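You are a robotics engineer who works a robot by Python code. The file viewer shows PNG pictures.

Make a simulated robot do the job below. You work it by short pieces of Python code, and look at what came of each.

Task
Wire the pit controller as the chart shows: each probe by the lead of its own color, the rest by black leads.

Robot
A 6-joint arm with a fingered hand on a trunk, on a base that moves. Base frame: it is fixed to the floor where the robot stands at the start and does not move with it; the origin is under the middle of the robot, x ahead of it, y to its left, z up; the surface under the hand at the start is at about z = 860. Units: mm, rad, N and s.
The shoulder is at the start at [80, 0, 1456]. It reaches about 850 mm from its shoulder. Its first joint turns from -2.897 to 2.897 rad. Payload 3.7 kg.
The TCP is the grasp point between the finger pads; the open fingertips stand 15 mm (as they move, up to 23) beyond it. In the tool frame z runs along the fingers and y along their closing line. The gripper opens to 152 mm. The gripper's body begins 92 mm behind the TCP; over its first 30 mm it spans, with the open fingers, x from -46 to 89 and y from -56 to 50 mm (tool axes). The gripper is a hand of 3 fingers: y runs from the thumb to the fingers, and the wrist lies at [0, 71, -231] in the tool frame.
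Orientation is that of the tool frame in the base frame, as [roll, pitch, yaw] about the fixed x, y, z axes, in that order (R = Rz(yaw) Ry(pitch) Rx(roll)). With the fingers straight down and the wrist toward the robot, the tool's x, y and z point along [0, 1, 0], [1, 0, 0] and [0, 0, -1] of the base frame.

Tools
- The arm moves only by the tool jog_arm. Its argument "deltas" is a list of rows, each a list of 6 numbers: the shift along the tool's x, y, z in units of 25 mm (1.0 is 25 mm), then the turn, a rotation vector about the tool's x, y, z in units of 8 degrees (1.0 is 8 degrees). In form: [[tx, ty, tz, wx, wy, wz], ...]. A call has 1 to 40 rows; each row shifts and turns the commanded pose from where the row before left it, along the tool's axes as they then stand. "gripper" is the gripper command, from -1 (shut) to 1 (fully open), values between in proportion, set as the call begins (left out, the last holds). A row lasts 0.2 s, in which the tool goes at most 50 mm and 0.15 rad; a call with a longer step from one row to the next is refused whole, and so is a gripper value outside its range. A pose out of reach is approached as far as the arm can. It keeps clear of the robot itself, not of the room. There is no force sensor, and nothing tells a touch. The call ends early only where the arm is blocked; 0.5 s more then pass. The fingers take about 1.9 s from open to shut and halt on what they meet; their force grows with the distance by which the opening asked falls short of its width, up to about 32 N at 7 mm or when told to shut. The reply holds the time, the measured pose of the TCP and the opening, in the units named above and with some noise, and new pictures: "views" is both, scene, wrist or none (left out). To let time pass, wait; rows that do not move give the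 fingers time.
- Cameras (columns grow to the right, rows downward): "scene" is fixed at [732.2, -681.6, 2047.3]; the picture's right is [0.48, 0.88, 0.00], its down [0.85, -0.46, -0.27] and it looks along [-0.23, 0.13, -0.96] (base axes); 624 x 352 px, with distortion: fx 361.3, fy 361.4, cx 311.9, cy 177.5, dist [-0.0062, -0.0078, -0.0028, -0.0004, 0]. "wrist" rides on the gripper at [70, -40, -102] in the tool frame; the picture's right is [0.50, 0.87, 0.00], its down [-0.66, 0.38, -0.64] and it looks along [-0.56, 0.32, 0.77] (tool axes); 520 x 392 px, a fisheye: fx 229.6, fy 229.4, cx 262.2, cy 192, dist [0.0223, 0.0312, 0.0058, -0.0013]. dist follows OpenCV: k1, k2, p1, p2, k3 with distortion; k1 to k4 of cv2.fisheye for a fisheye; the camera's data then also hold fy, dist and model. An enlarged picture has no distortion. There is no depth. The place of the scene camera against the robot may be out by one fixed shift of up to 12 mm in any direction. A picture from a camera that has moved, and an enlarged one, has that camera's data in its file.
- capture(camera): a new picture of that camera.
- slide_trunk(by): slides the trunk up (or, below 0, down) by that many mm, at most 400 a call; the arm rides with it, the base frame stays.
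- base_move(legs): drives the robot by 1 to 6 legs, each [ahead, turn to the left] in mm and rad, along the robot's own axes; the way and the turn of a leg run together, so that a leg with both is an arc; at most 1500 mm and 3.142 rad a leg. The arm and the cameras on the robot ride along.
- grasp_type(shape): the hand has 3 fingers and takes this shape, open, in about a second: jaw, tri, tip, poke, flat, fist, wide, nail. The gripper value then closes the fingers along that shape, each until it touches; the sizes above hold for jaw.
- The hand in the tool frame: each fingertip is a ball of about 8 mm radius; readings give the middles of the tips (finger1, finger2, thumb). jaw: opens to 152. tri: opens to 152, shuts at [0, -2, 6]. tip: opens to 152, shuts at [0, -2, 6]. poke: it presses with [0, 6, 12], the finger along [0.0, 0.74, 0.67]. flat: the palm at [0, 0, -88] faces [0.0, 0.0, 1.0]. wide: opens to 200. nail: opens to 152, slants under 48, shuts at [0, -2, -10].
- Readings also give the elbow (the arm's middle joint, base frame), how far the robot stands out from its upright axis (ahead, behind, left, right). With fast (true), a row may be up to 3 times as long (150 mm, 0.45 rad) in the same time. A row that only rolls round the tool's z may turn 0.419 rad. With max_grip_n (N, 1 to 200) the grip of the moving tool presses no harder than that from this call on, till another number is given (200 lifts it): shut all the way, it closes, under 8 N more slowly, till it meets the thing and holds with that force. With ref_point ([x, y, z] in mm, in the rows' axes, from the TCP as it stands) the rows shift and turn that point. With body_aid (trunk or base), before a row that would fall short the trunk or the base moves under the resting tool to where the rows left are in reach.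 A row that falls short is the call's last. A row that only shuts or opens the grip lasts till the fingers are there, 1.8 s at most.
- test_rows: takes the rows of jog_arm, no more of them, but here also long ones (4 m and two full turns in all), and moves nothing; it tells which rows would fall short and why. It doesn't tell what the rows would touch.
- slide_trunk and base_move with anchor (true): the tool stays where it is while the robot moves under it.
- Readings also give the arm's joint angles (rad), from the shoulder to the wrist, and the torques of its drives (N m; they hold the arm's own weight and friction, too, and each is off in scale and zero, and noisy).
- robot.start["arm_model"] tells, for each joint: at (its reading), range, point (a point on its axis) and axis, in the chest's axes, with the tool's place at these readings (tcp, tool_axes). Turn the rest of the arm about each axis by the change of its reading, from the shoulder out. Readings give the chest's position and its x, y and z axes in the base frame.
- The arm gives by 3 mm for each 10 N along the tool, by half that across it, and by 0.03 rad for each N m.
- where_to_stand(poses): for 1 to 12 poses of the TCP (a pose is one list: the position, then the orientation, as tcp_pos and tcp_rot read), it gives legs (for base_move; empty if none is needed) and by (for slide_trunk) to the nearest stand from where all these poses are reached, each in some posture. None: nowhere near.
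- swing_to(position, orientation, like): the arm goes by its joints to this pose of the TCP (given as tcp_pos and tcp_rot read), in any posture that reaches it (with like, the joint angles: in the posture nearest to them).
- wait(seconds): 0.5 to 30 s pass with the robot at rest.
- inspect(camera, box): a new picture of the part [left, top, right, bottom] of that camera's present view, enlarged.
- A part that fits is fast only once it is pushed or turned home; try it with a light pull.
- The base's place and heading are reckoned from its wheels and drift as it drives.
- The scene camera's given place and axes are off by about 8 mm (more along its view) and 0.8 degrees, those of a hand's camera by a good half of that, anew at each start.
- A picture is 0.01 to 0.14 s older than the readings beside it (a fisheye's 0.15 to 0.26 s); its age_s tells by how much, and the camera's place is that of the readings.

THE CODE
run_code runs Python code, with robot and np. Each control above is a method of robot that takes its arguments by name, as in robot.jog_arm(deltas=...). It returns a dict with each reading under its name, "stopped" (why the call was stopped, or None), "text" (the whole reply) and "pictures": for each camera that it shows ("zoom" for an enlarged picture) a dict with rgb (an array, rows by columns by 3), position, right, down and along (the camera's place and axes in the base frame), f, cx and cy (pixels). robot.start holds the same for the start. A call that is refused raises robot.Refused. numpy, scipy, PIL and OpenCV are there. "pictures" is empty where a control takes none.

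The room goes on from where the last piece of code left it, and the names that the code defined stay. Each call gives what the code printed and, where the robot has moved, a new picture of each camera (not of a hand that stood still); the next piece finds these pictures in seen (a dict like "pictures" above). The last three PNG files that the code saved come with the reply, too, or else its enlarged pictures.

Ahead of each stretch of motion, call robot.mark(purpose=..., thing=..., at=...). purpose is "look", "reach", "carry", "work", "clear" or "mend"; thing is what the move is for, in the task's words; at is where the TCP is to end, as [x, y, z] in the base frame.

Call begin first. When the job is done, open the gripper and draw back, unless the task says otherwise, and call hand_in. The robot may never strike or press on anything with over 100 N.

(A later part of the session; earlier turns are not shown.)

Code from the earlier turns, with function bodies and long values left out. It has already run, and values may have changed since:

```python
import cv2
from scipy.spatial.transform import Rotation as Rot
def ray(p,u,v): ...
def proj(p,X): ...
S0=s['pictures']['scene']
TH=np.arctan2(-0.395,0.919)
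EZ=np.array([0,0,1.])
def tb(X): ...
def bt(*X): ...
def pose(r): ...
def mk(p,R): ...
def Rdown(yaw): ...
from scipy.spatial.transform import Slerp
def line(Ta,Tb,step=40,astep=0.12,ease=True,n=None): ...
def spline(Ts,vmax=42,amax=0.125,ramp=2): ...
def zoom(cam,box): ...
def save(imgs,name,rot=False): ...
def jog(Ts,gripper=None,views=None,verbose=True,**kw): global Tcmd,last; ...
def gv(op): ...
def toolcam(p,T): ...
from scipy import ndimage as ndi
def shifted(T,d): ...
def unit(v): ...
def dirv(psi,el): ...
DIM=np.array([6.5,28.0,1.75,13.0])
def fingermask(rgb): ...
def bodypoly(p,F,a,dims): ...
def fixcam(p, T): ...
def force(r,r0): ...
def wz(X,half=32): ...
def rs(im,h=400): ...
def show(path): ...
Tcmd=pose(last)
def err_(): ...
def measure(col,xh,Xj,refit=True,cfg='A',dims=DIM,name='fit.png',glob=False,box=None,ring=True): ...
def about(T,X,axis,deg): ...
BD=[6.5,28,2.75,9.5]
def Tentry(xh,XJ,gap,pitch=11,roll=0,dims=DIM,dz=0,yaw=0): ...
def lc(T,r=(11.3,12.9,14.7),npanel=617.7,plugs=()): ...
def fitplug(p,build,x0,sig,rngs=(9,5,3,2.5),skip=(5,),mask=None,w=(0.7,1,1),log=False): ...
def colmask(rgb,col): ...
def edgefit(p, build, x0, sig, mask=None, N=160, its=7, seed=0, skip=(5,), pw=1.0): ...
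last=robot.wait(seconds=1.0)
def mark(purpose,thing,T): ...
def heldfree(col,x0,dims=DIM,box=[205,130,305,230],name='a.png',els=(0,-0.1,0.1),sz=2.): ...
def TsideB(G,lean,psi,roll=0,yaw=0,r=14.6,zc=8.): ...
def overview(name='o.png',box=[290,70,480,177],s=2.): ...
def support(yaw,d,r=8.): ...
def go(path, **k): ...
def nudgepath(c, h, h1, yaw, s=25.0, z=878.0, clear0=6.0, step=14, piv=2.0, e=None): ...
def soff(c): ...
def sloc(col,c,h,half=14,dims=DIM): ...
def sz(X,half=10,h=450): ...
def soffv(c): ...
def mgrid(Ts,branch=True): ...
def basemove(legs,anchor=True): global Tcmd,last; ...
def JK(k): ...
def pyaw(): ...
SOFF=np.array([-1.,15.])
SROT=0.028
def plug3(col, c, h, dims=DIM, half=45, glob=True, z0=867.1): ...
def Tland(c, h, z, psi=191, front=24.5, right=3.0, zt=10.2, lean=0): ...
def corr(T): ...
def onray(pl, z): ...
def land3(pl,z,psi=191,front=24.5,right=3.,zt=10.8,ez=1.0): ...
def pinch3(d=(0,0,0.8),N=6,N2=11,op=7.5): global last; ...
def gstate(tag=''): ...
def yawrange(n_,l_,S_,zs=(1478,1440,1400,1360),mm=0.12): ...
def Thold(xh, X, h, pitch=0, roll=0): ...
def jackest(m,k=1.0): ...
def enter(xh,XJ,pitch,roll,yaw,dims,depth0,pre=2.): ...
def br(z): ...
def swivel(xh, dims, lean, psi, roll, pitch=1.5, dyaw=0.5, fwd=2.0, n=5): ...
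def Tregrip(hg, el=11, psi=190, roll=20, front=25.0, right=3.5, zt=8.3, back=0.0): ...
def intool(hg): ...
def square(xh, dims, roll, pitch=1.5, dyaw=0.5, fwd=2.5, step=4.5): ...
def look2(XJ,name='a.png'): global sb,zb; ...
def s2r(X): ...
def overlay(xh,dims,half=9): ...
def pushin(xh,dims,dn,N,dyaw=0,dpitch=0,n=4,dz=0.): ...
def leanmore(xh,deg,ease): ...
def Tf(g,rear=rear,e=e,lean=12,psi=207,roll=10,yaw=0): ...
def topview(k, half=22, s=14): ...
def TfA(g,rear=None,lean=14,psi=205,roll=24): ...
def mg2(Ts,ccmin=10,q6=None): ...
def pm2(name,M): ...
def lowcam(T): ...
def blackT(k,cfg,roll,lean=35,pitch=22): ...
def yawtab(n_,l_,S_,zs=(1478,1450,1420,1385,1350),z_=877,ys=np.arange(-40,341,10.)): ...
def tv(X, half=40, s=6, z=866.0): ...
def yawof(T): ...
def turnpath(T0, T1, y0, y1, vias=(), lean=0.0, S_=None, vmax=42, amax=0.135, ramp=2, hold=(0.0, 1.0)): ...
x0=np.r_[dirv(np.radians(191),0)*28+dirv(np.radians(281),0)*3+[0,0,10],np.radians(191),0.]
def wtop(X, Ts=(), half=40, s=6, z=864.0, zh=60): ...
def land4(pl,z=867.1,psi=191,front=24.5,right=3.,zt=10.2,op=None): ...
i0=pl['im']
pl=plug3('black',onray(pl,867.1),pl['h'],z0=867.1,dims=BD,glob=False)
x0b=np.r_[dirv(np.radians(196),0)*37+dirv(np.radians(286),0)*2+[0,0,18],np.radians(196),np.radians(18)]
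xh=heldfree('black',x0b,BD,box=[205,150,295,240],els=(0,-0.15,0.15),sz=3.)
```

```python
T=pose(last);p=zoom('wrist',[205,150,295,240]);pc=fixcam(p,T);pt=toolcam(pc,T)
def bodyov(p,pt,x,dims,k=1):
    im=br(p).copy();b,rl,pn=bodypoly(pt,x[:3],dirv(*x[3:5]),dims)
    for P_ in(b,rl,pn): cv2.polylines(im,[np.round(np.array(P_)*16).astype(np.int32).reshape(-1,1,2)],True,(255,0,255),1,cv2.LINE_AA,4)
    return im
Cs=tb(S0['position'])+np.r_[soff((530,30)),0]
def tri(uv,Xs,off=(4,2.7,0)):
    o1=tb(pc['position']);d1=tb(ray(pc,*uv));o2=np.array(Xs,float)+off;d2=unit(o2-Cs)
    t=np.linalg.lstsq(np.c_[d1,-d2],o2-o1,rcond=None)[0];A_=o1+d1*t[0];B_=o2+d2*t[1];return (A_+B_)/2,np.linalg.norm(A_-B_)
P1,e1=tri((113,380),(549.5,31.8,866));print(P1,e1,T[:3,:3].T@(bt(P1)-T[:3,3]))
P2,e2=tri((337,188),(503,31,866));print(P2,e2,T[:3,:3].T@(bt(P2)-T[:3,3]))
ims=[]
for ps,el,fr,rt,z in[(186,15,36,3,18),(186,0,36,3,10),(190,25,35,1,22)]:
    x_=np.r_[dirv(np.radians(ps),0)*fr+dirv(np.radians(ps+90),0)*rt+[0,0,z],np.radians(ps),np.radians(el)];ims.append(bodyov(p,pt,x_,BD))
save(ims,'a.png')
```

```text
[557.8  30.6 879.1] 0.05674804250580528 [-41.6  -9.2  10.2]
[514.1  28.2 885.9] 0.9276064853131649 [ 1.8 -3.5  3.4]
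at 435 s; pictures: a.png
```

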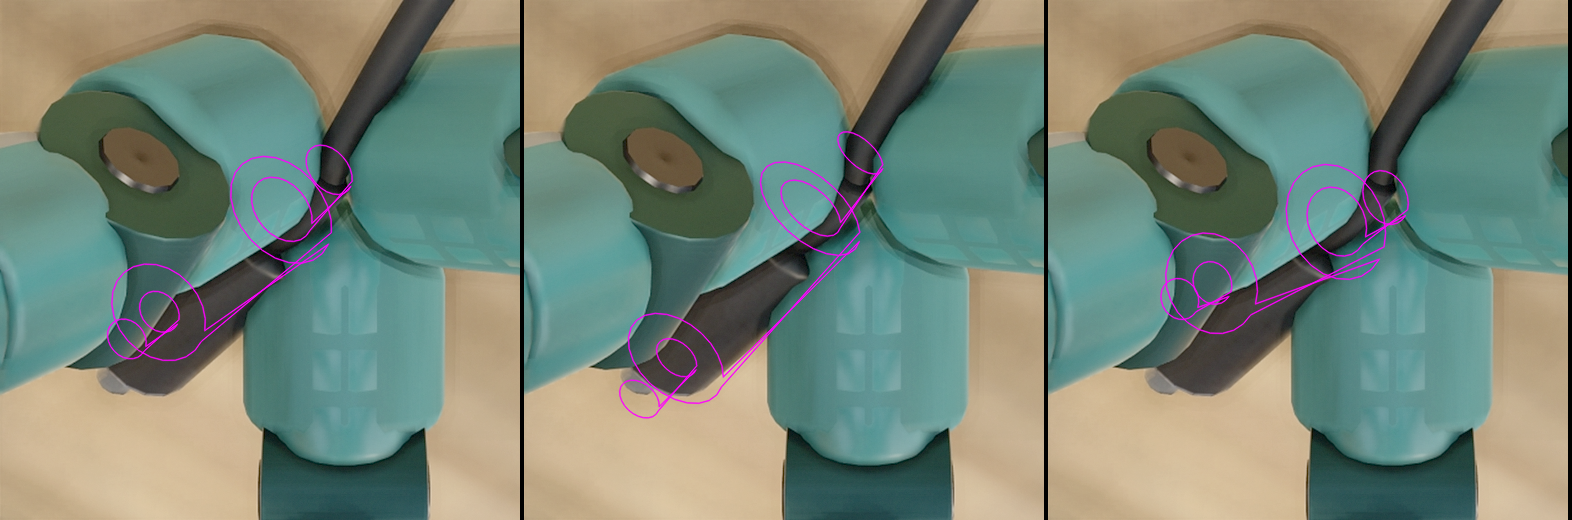

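```python
xg=np.r_[-35.4,-8.4,9.3,np.radians(187.5),np.radians(9)]
def tailfit(col,x0,dims=DIM,box=[205,150,295,240],name='a.png',sig=(1.,1.,0.8,.03,.04)):
    p=zoom('wrist',box);T=pose(last);pt=toolcam(fixcam(p,T),T);rgb=p['rgb']
    fm=ndi.binary_dilation(fingermask(rgb)&~(colmask(rgb,col) if col!='black' else np.zeros(rgb.shape[:2],bool)),iterations=3)
    bd=lambda y:(y[:3],dirv(y[3],y[4]),dims)
    y1=edgefit(pt,bd,np.array(x0),np.array(sig),fm,N=160,its=7,skip=())
    y,im,st=fitplug(pt,bd,y1,np.array(sig)*2,rngs=(3,2.5),mask=fm,skip=())
    a2=dirv(y[3],0);print('front %.1f right %.1f z %.1f psi %.1f el %.1f'%(y[:3]@a2,y[:3]@[-a2[1],a2[0],0],y[2],*np.degrees(y[3:])),st,'tip',y[:3]+dirv(*y[3:5])*dims[3])
    if name: save([bodyov(p,pt,y,dims),rs(im,520)],name)
    return y
xh=tailfit('black',xg,BD)
XA_=JK('A')+[1.5,1,0.5]
Tp=Thold(xg,XA_+[-24,0,1],pyaw(),3,10)
path=spline([Tcmd,shifted(Tcmd,(-3,-8,22)),mk(bt(518,-35,932),Tp[:3,:3]),shifted(Tp,(-14,10,10)),Tp],vmax=22,ramp=2)
print(show(path),np.array([lc(T,r=(10,10,13),plugs=(9,-31)) for T in path]).min(0),tb(Tp[:3,3]))
```

```text
front 35.6 right 5.1 z 9.6 psi 185.2 el 9.3 (16, 0.18) tip [-44.3  -9.2  11.2]
rows 11 margin 0.03 at 3 chart 127 probes 95 wall 315 jump 0.27 q end [-1.0, 0.12, 0.0, 1.56, -0.6, -1.71, -1.13]
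True [23.  20.5 50.9 50.5] [ 559.9 -106.8  903.3]
at 437 s; pictures: a.png
```

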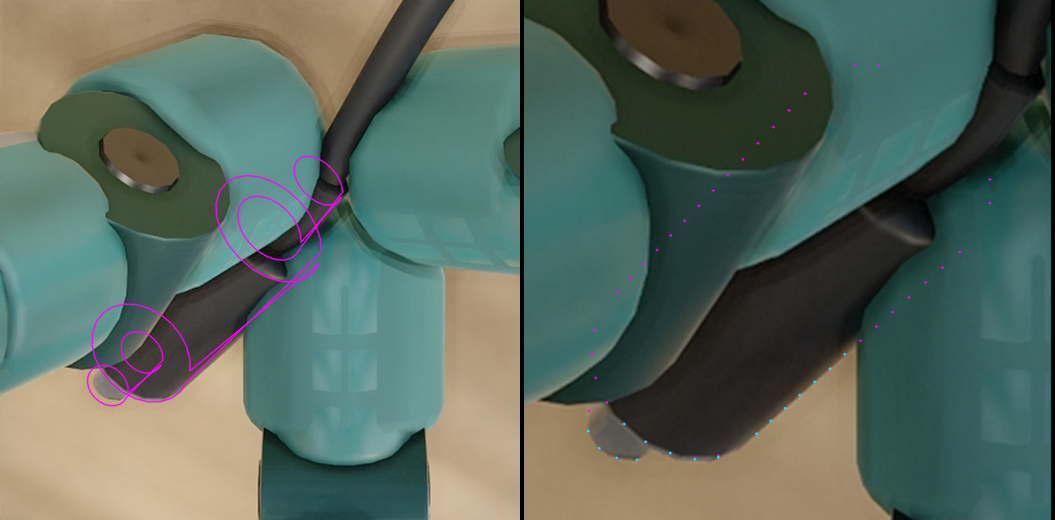

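```python
xh=np.r_[(xh[:3]+xg[:3])/2,np.radians(186.5),np.radians(9)]
Tp=Thold(xh,XA_+[-22,0,1],pyaw(),3,10);Rm=Thold(xh,XA_,pyaw(),8,12)[:3,:3]
Rh=Slerp([0,1],Rot.from_matrix([Tcmd[:3,:3],Rm]))(0.7).as_matrix()
path=spline([Tcmd,mk(bt(514,20,908),Rh),mk(bt(522,-38,925),Rm),shifted(Tp,(-14,12,9)),Tp],vmax=22,ramp=2);assert show(path)
mark('carry','black ALARM lead, free plug',Thold(xh,XA_,pyaw(),1,10))
jog(path);gstate()
xh=tailfit('black',xh,BD,name='a.png')
save([sz(XA_+[-20,0,0],13,480),br(zoom('wrist',[170,150,290,270]))[:480]],'b.png')
```

```text
rows 11 margin 0.12 at 3 chart 127 probes 97 wall 312 jump 0.22 q end [-1.0, 0.13, 0.0, 1.55, -0.59, -1.72, -1.12]
stopped None | tcp(t) [ 560.  -106.6  901.6] err(t) [-2.1 -0.4 -2.1] roterr deg [ 0.9  0.5 -0.4] open 10.9 t 439.2
 open 10.9 tips [[8.3, 4.1, 3.7], [-7.5, 4.5, 4.2], [0.1, -10.2, 6.3]] d23 16.7 z 901.6 err -2.1
front 35.9 right 4.8 z 9.6 psi 186.1 el 8.7 (17, 0.26) tip [-44.5  -9.5  11. ]
at 439 s; pictures: scene, wrist, a.png, b.png
```

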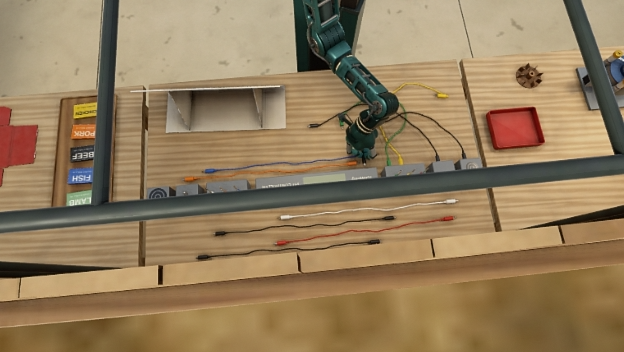

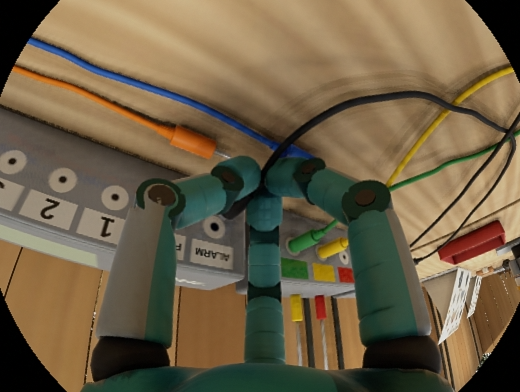

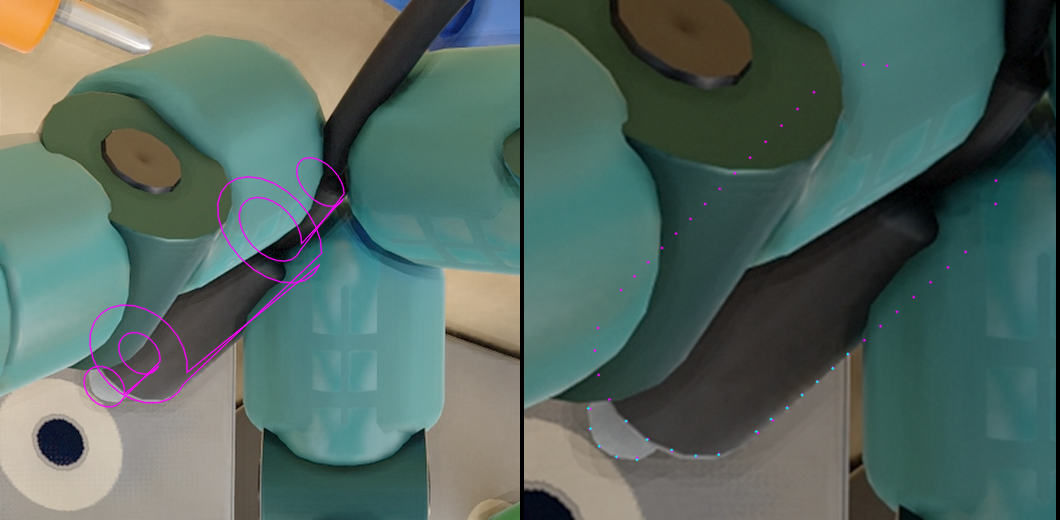

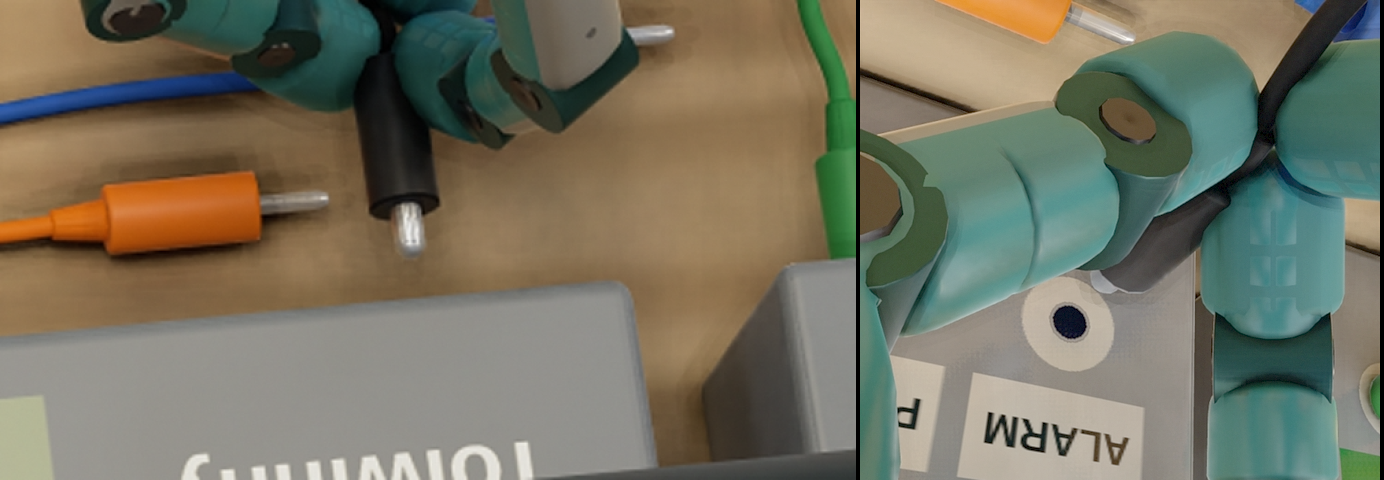

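```python
m=measure('black',xh,XA_,refit=False,dims=BD,box=[185,170,275,260],name='a.png')
def topv(X,half=22,s=11):
    X=np.array(X,float);u,v=proj(S0,bt(s2r(X)[0]))[0];z=zoom('scene',[u-11,v-11,u+11,v+11])
    g=np.arange(-half,half,1./s);N_,L_=np.meshgrid(g,g,indexing='ij');ya=np.radians(pyaw())
    P=X+N_[...,None]*dirv(ya,0)+L_[...,None]*dirv(ya+np.pi/2,0);Q=P.reshape(-1,3).copy();Q[:,0]-=SOFF[0]-SROT*Q[:,1];Q[:,1]-=SOFF[1]+SROT*(Q[:,0]-500)
    uv=proj(z,bt(Q)).reshape(len(g),len(g),2).astype(np.float32);im=cv2.remap(z['rgb'],uv[...,0],uv[...,1],cv2.INTER_CUBIC)
    for y in range(0,im.shape[0],5*s): cv2.line(im,(0,y),(12,y),(255,0,255),1)
    return im
save([topv(XA_+[-28,0,0])],'b.png')
```

```text
front [-35.2  -8.5   9.6] psi 186.1 el 8.7 tip [-44.5  -9.5  11. ] (17, 0.25)
jack [ 619.1 -109.   901.3] (49, 30, 0.24) tip-jack [-12.3  -0.8  -2.1] plug yaw 0.9 pitch 3.1
at 439 s; pictures: a.png, b.png
```

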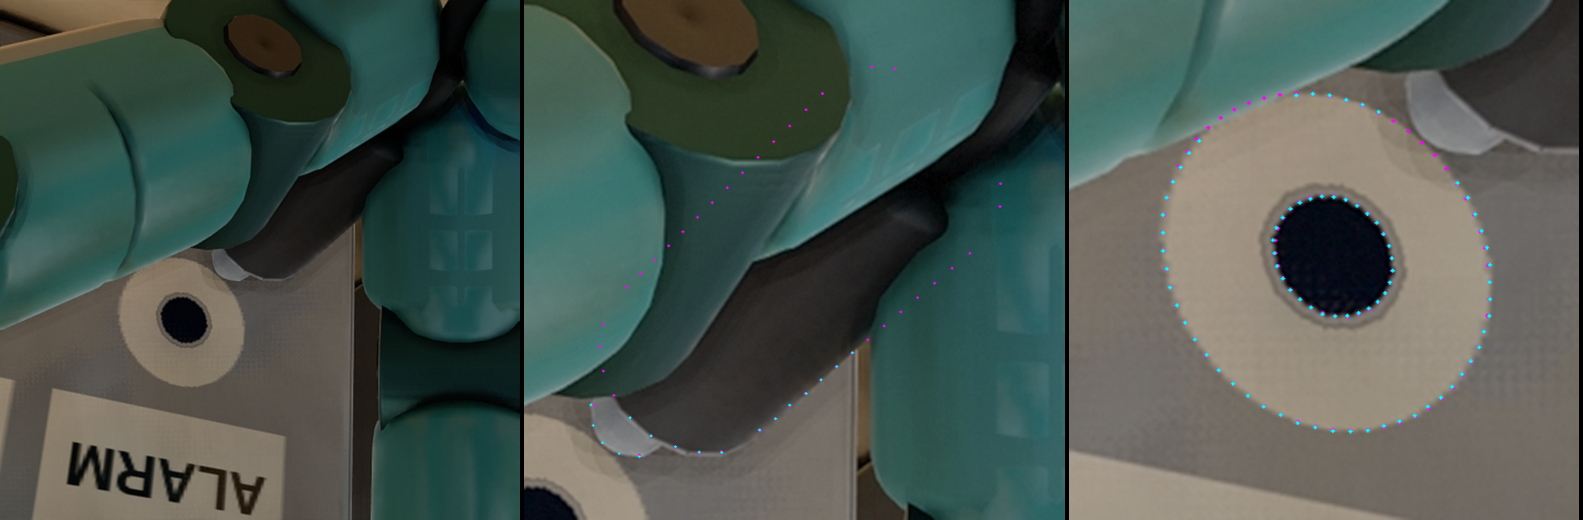

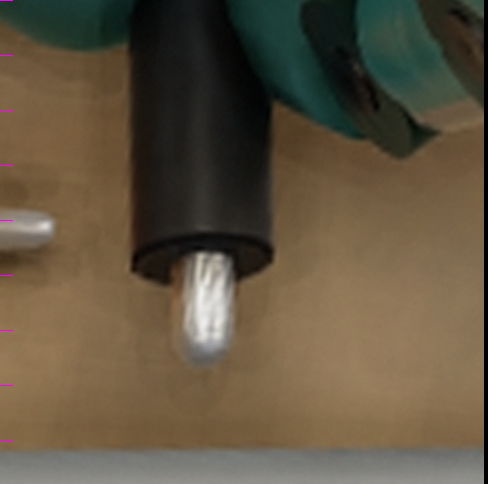

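```python
def jackgap(m,gap):
    # the jack on its ray, at the distance from the pin's tip that the top view gives
    o=tb(fixcam(m['p'],m['T'])['position']);d=unit(m['xj']-o);nn=dirv(np.radians(pyaw()),0)
    X=m['xj']+d*((m['tip']-m['xj'])@nn+gap)/(d@nn);print('ray',d.round(2),'jack',X,'tip-jack',m['tip']-X);return X
XJ=jackgap(m,16.7)
Te=corr(Tentry(xh,XJ,4,1.5,10,BD,yaw=pyaw()))
path=line(Tcmd,Te,step=7);assert show(path);jog(path)
m=measure('black',xh,XJ,refit=False,dims=BD,box=[185,170,275,260],name='a.png')
save([topv(XJ+[-24,0,0])],'b.png')
```

```text
ray [ 0.8  0.4 -0.4] jack [ 623.3 -107.1  899.1] tip-jack [-16.6  -2.7   0.1]
rows 2 margin 0.29 at 1 chart 127 probes 84 wall 298 jump 0.03 q end [-0.99, 0.19, 0.0, 1.48, -0.59, -1.72, -1.14]
stopped None | tcp(t) [ 573.8 -103.7  901.9] err(t) [-1.1  0.1 -2.6] roterr deg [ 0.8  0.6 -0.2] open 10.9 t 439.9
front [-35.2  -8.5   9.6] psi 186.1 el 8.7 tip [-44.5  -9.5  11. ] (16, 0.37)
jack [ 621.  -107.8  901.1] (32, 20, 0.24) tip-jack [-0.5  1.4 -2.7] plug yaw 1.5 pitch 1.6
at 440 s; pictures: scene, wrist, a.png, b.png
```

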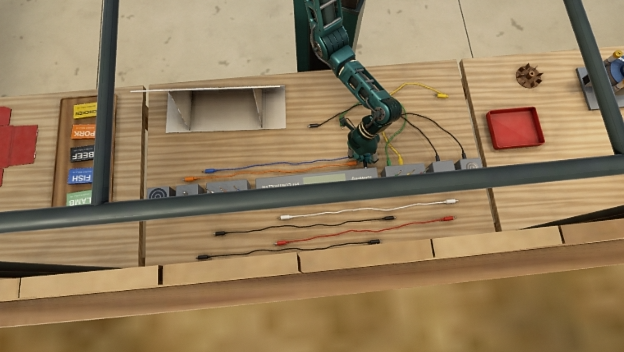

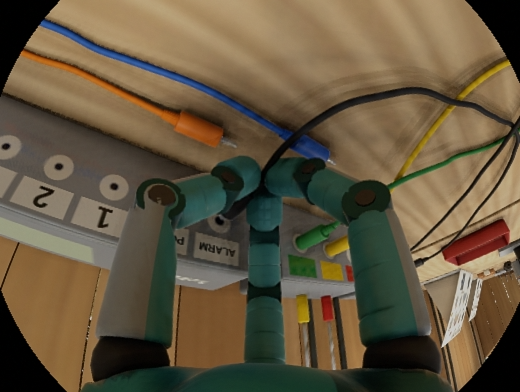

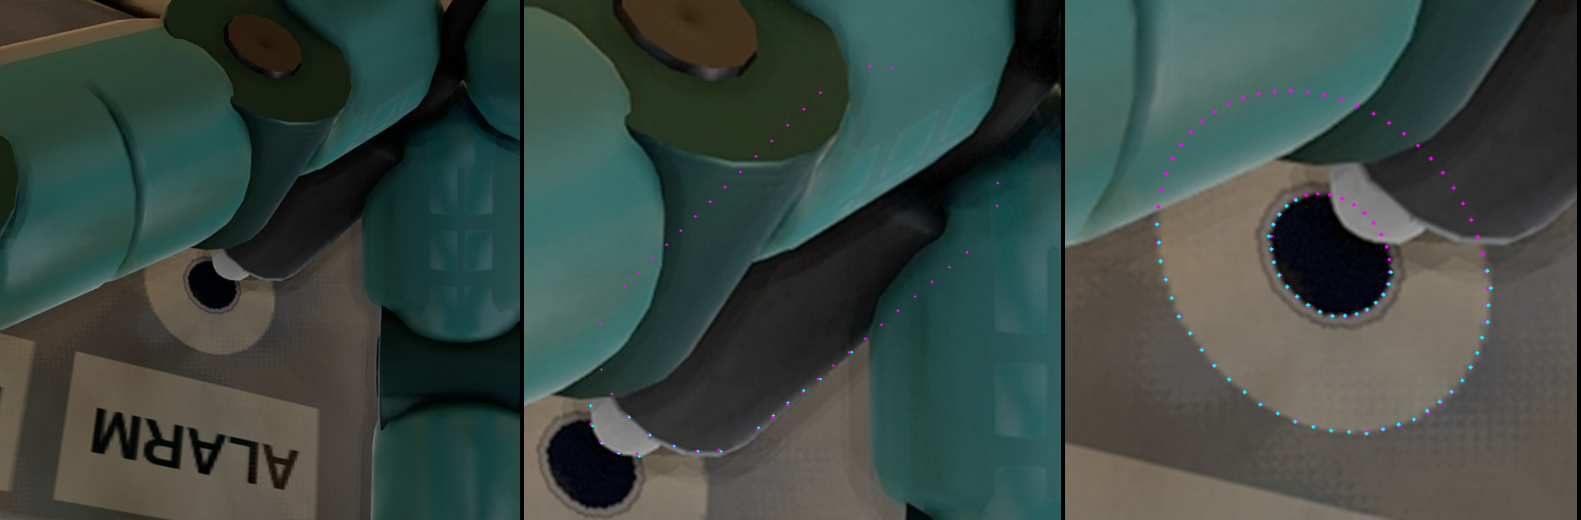

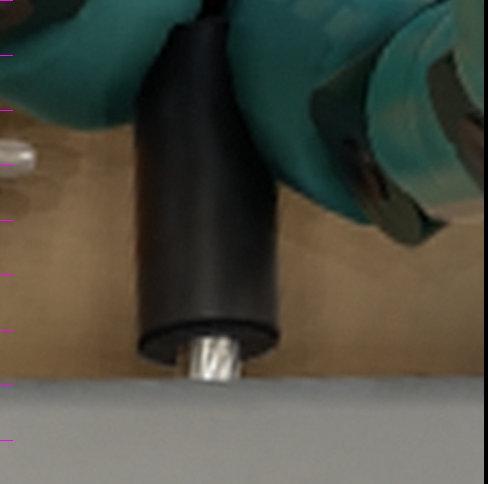

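```python
XJ=jackgap(m,3.1)
tq0=last['joint torques'];e0=err_();nn=dirv(np.radians(pyaw()),0)
Tq=corr(Tentry(xh,XJ+[0,0,-0.1],2.5,1.5,10,BD,yaw=pyaw()))
mark('work','black lead plug in the controller ALARM jack',shifted(Tq,nn*12))
path=[Tq]+[shifted(Tq,nn*d_) for d_ in(2,4.5,7,9.5)]
jog(path)
print('F',force(last,tq0),'err',err_()-e0);gstate()
save([zoom('wrist',[195,165,275,245])['rgb'][:484],topv(XJ+[-24,0,0])],'a.png')
```

```text
ray [ 0.8  0.4 -0.5] jack [ 623.5 -106.5  899.6] tip-jack [-3.1  0.1 -1.1]
stopped None | tcp(t) [ 580.1 -104.8  903.2] err(t) [-4.8 -1.5 -2.3] roterr deg [ 0.6  0.7 -0.1] open 9.5 t 441.4
F [ 4.7 -0.2  0.1] err [-3.7 -1.5  0.3]
 open 9.5 tips [[7.4, 4.9, 4.7], [-6.6, 4.2, 3.2], [0.7, -11.4, 6.0]] d23 17.4 z 903.2 err -2.3
at 441 s; pictures: scene, wrist, a.png
```

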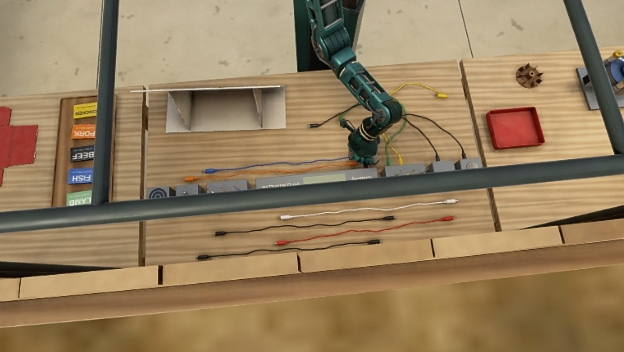

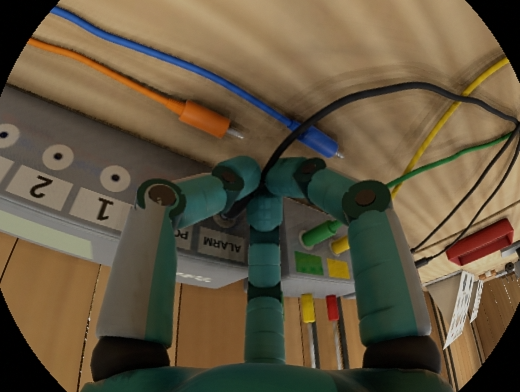

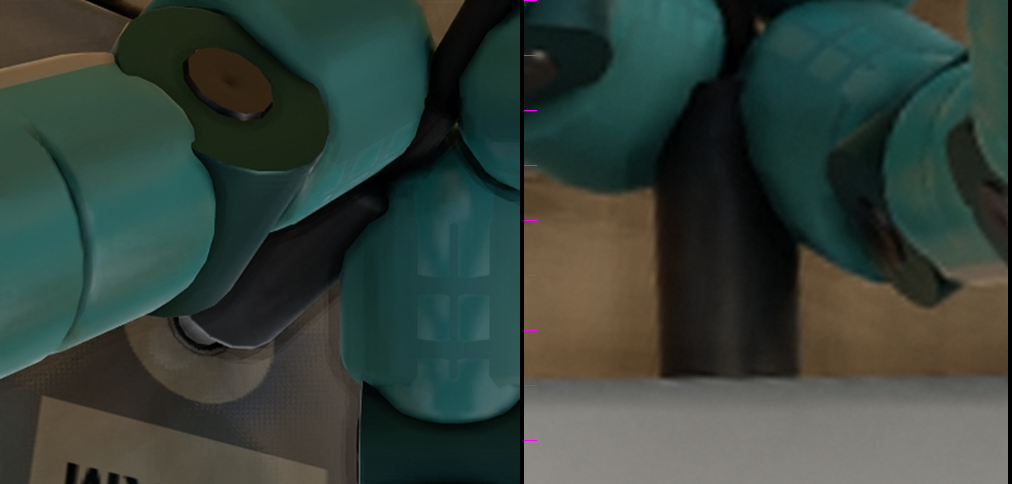

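```python
Tq=Tcmd.copy()
jog([shifted(Tq,nn*d_) for d_ in(2.5,5,7.5,9.5)],gripper=gv(7.5),max_grip_n=10)
print('F',force(last,tq0),'err',err_()-e0);gstate()
save([zoom('wrist',[195,165,275,245])['rgb'][:484],topv(XJ+[-24,0,0])],'a.png')
```

```text
stopped None | tcp(t) [ 585.5 -105.1  902.3] err(t) [-8.9 -2.  -3.2] roterr deg [0.6 1.2 0.1] open 7.9 t 442.7
F [13.4  0.2 -0.6] err [-7.9 -2.1 -0.6]
 open 7.9 tips [[7.4, 4.9, 4.7], [-5.9, 2.9, 3.2], [0.7, -11.4, 6.0]] d23 16.0 z 902.3 err -3.2
at 443 s; pictures: scene, wrist, a.png
```

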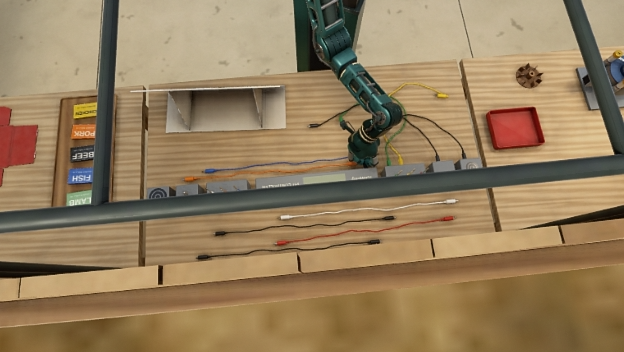

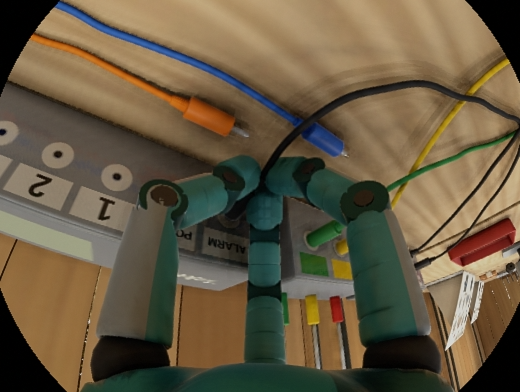

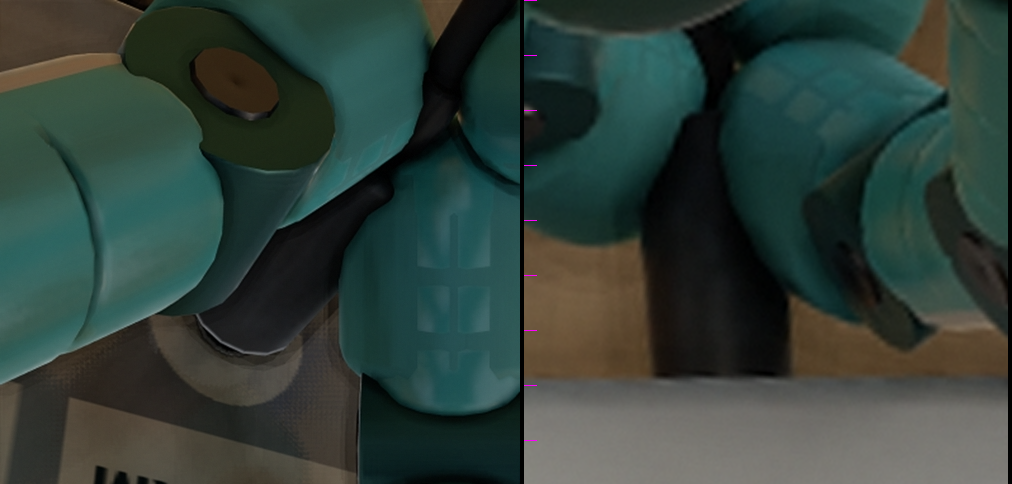

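```python
Tq=Tcmd.copy();lt=dirv(np.radians(pyaw()+90),0)
jog([shifted(Tq,nn*d_+lt*l_+[0,0,z_]) for d_,l_,z_ in((1,1.8,0.6),(3.5,2.6,1),(6,2.8,1),(8.5,2.8,1))],gripper=gv(7.5),max_grip_n=15)
print('F',force(last,tq0),'err',err_()-e0);gstate()
save([zoom('wrist',[195,165,275,245])['rgb'][:484],topv(XJ+[-24,0,0])],'a.png')
```

```text
stopped None | tcp(t) [ 589.2 -102.9  904.8] err(t) [-13.6  -2.8  -1.7] roterr deg [0.5 1.1 0.1] open 7.3 t 443.7
F [20.   1.9 -4.5] err [-12.6  -2.9   0.9]
 open 7.3 tips [[9.8, 6.3, 5.6], [-7.3, 4.2, 4.5], [0.2, -12.5, 5.6]] d23 18.3 z 904.8 err -1.7
at 444 s; pictures: scene, wrist, a.png
```

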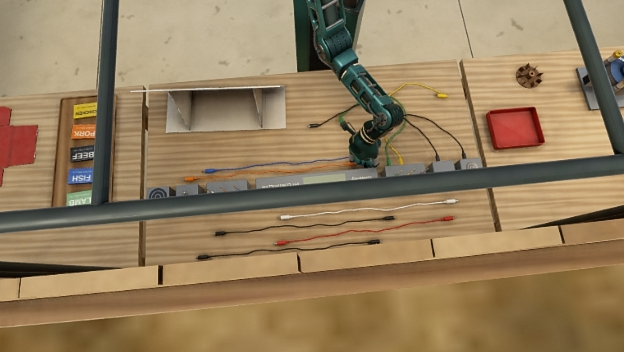

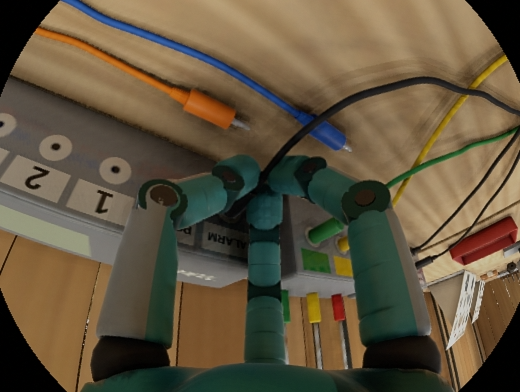

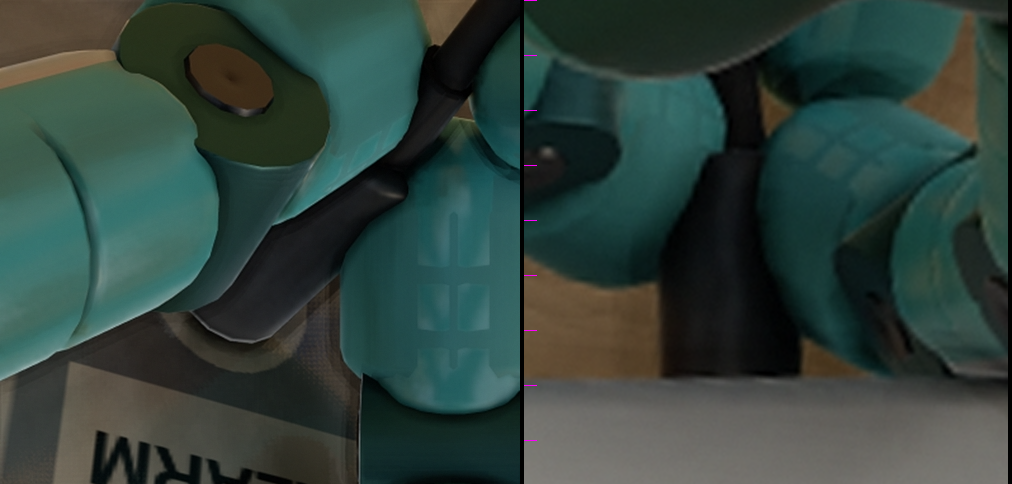

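```python
Tq=Tcmd.copy();p0=tb(pose(last)[:3,3])
jog([shifted(Tq,nn*3.5+[0,-0.3,-0.5])]*2,gripper=gv(7.5),max_grip_n=15)
print('F',force(last,tq0),'moved',tb(pose(last)[:3,3])-p0);i1=topv(XJ+[-24,0,0])
Te=shifted(pose(last),-e0);Te[:3,:3]=Tcmd[:3,:3];Tb=shifted(Te,(-28,-3,26))
mark('clear','black lead plug in the controller ALARM jack',Tb)
jog([shifted(Te,nn*8),shifted(Te,nn*2)],gripper=gv(7.5),verbose=False)
jog([shifted(Te,nn*0.5),Te,shifted(Te,(-4,0,0.5)),shifted(Te,(-12,0,4)),shifted(Te,(-21,-1,14)),Tb],gripper=gv(26))
save([i1,topv(XJ+[-24,0,0]),rs(br(wz(XJ+[-8,0,0],22)),484)],'a.png')
overview('o.png',box=[290,70,490,177],s=2.)
```

```text
stopped None | tcp(t) [ 589.3 -103.1  904.9] err(t) [-17.1  -2.8  -1.1] roterr deg [0.5 1.3 0.3] open 5.4 t 444.2
F [24.9  2.3 -4.6] moved [ 0.1 -0.2  0.1]
stopped None | tcp(t) [ 560.6 -108.   930.7] err(t) [-1.7 -1.9 -2.8] roterr deg [0.7 0.5 0.1] open 26.1 t 446.8
at 447 s; pictures: scene, wrist, a.png, o.png
```

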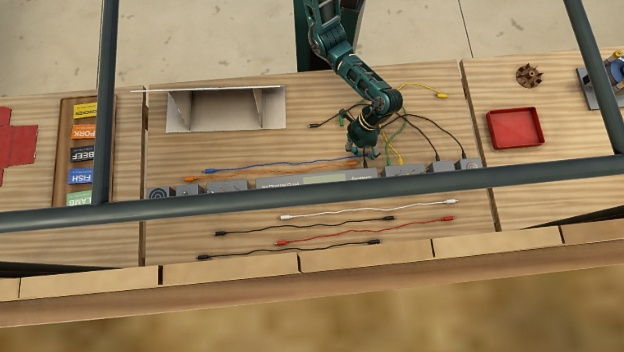

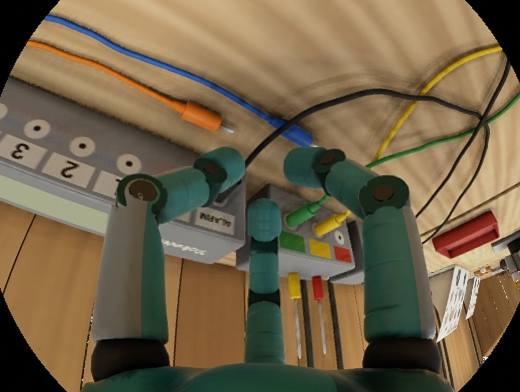

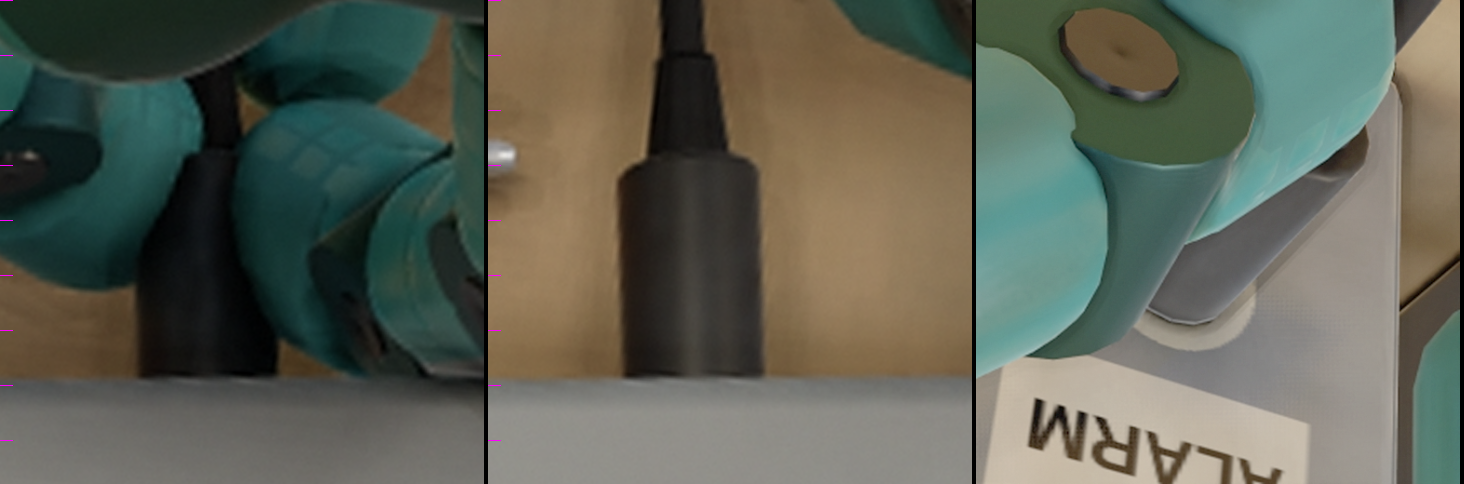

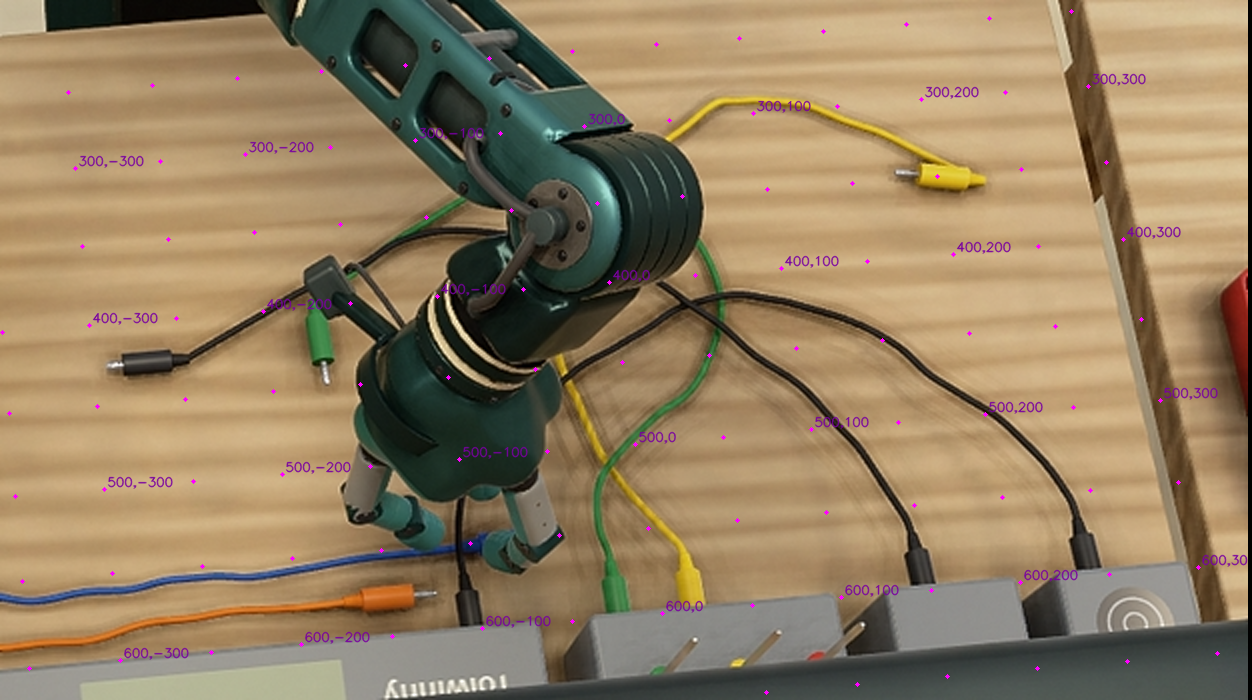

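```python
Th=mk(bt(553,-168,893),Rdown(TH+np.radians(212)))
path=spline([Tcmd,mk(bt(550,-138,925),Slerp([0,1],Rot.from_matrix([Tcmd[:3,:3],Th[:3,:3]]))(0.6).as_matrix()),Th],vmax=22,ramp=1)
print(show(path),np.array([lc(T,r=(19,19,19),npanel=623,plugs=(-107,)) for T in path]).min(0))
mark('reach','blue lead',shifted(Th,(0,0,-16)))
jog(path,gripper=gv(24))
Tl=mk(bt(556,-166,877),Th[:3,:3])
save([wtop((556,-160),[(Tl,19.5),(Tl,10)],50,6,z=863,zh=80),tv((556,-150),60,5,z=863)],'a.png')
```

```text
rows 6 margin 0.19 at 0 chart 120 probes 100 wall 300 jump 0.12 q end [-0.91, 0.12, 0.0, 1.51, -0.7, -1.56, -1.66]
True [27.9 18.8 21.1]
stopped None | tcp(t) [ 550.7 -168.2  889.2] err(t) [-2.3 -0.2 -3.8] roterr deg [0.9 0.6 0.1] open 24.2 t 448.5
at 448 s; pictures: scene, wrist, a.png
```

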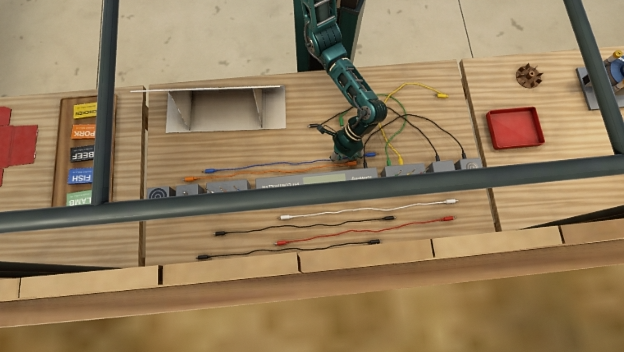

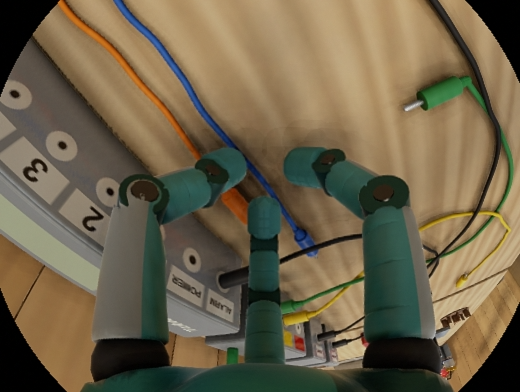

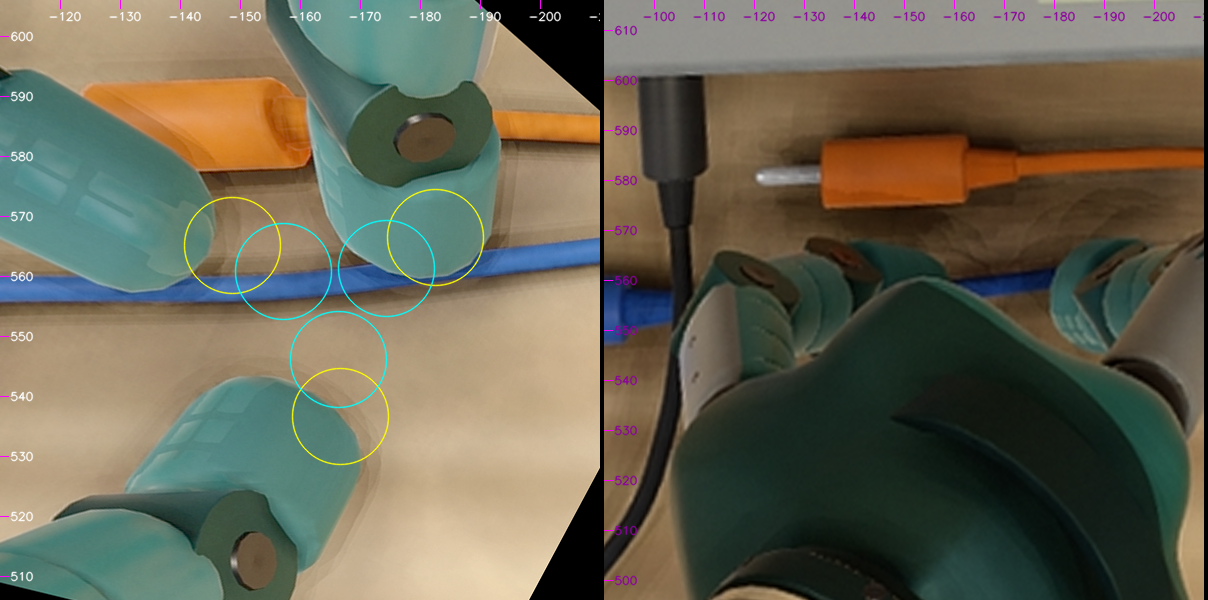

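```python
Tl=corr(mk(bt(562.5,-180,876.6),Rdown(TH+np.radians(217))))
path=[shifted(Tl,(-3,4,12)),shifted(Tl,(0,0,6)),shifted(Tl,(0,0,1.5)),Tl];assert show(path)
jog(path);tq0=last['joint torques']
jog([Tl.copy()],gripper=-1,max_grip_n=6);gstate();print(force(last,tq0))
save([br(zoom('wrist',[215,130,315,230])),tv((556,-170),52,5,z=863)],'a.png')
```

```text
rows 4 margin 0.52 at 0 chart 118 probes 122 wall 289 jump 0.03 q end [-0.87, 0.12, 0.0, 1.45, -0.71, -1.44, -1.72]
stopped None | tcp(t) [ 562.7 -181.1  878.3] err(t) [-2.2 -1.4 -2.1] roterr deg [0.8 0.5 0.2] open 23.8 t 449.6
stopped None | tcp(t) [ 562.5 -181.3  878.3] err(t) [-2.3 -1.5 -2.1] roterr deg [0.8 0.5 0.2] open 0.2 t 450.9
 open 0.2 tips [[7.2, 4.2, 7.4], [-5.7, 4.2, 7.2], [-0.5, -7.4, 7.2]] d23 12.7 z 878.3 err -2.1
[-0.4  0.2  0.7]
at 451 s; pictures: scene, wrist, a.png
```

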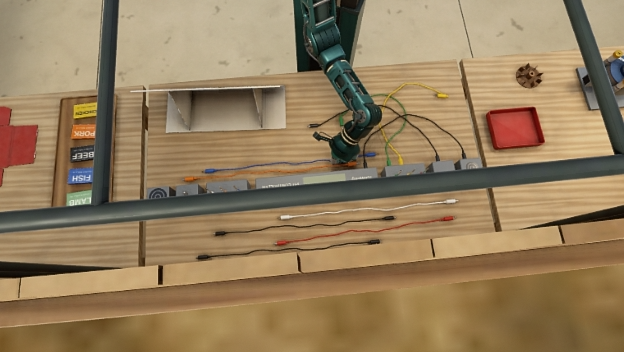

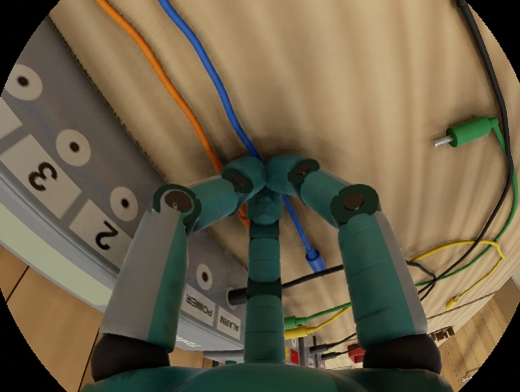

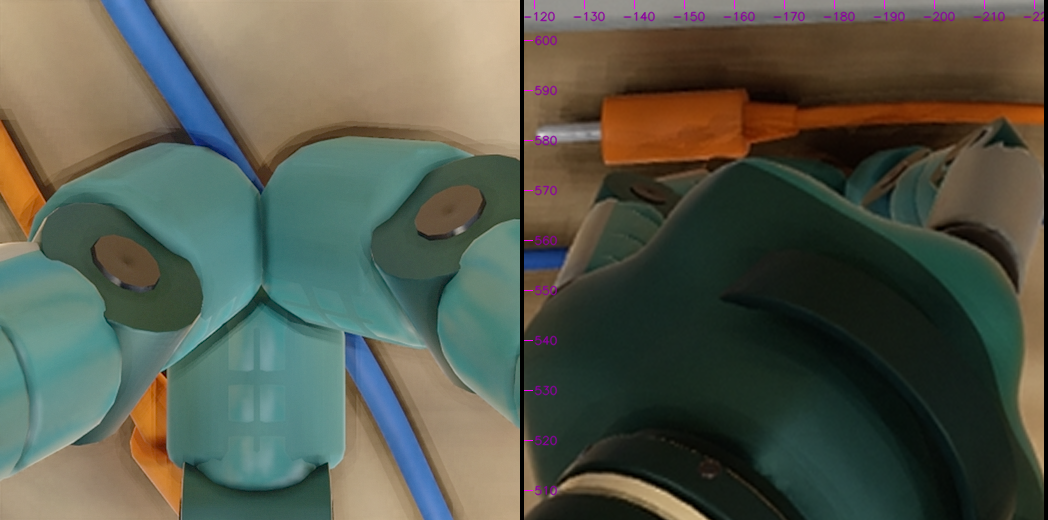

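```python
T0=Tcmd.copy()
Tend=shifted(T0,(-70,-78,-2.3))
mark('work','blue lead',Tend)
path=[shifted(T0,(0,0,-2.0)),shifted(T0,(-1,-4,-2.3)),shifted(T0,(-5,-13,-2.3)),shifted(T0,(-13,-26,-2.3)),shifted(T0,(-23,-38,-2.3))]
jog(path,gripper=-1);print(force(last,tq0));gstate()
save([tv((540,-160),90,3,z=863)],'a.png')
```

```text
stopped None | tcp(t) [ 539.6 -218.   878.2] err(t) [-2.2 -0.2  0.1] roterr deg [ 1.   0.3 -0. ] open 0.2 t 452.3
[-0.5 -1.9 -2.7]
 open 0.2 tips [[5.2, 2.8, 5.4], [-6.3, 2.9, 6.2], [-0.2, -7.0, 5.9]] d23 11.6 z 878.2 err 0.1
at 452 s; pictures: scene, wrist, a.png
```

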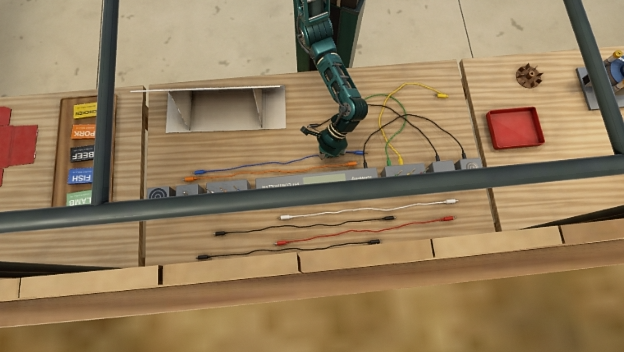

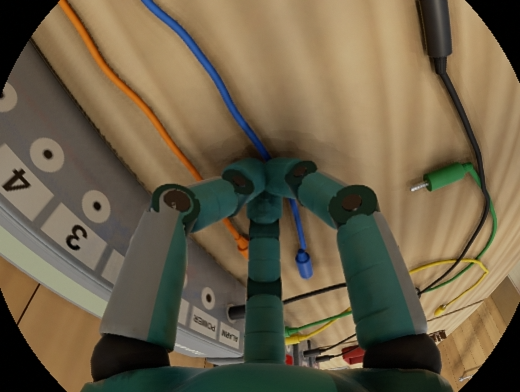

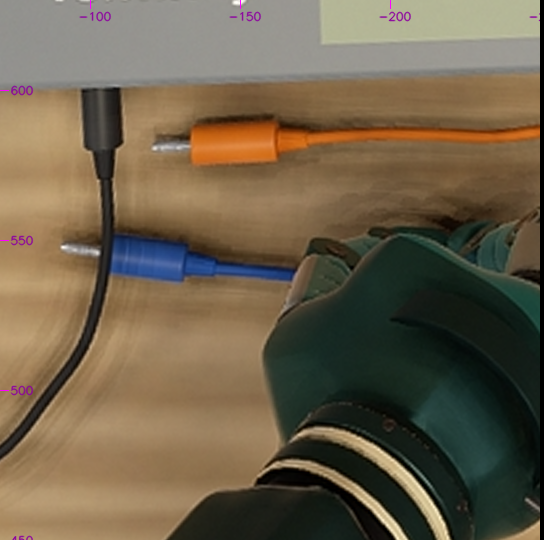

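```python
T0=Tcmd.copy();X0=tb(T0[:3,3])
path=[shifted(about(T0,X0,EZ,-14*t),(-38*t,-50*t,0)) for t in(0.15,0.42,0.7,0.9,1.)];assert show(path)
jog(path,gripper=-1);print(force(last,tq0))
save([tv((520,-200),100,3,z=863)],'a.png')
c,h,im=sloc('blue',(520,-172),70);save([im],'b.png')
```

```text
rows 5 margin 0.52 at 4 chart 80 probes 175 wall 318 jump 0.03 q end [-0.67, -0.09, -0.0, 1.68, -0.71, -1.49, -1.7]
stopped None | tcp(t) [ 504.3 -265.7  876.7] err(t) [ 0.5  2.1 -1.4] roterr deg [ 1.2  0.2 -0.1] open 0.2 t 453.7
[-2.4 -3.8 -7.4]
blue scene centre [ 524.9 -169.6] heading 74.7 (40, 0.23) (region [ 524.5 -170.2] 75.4 )
at 454 s; pictures: scene, wrist, a.png, b.png
```

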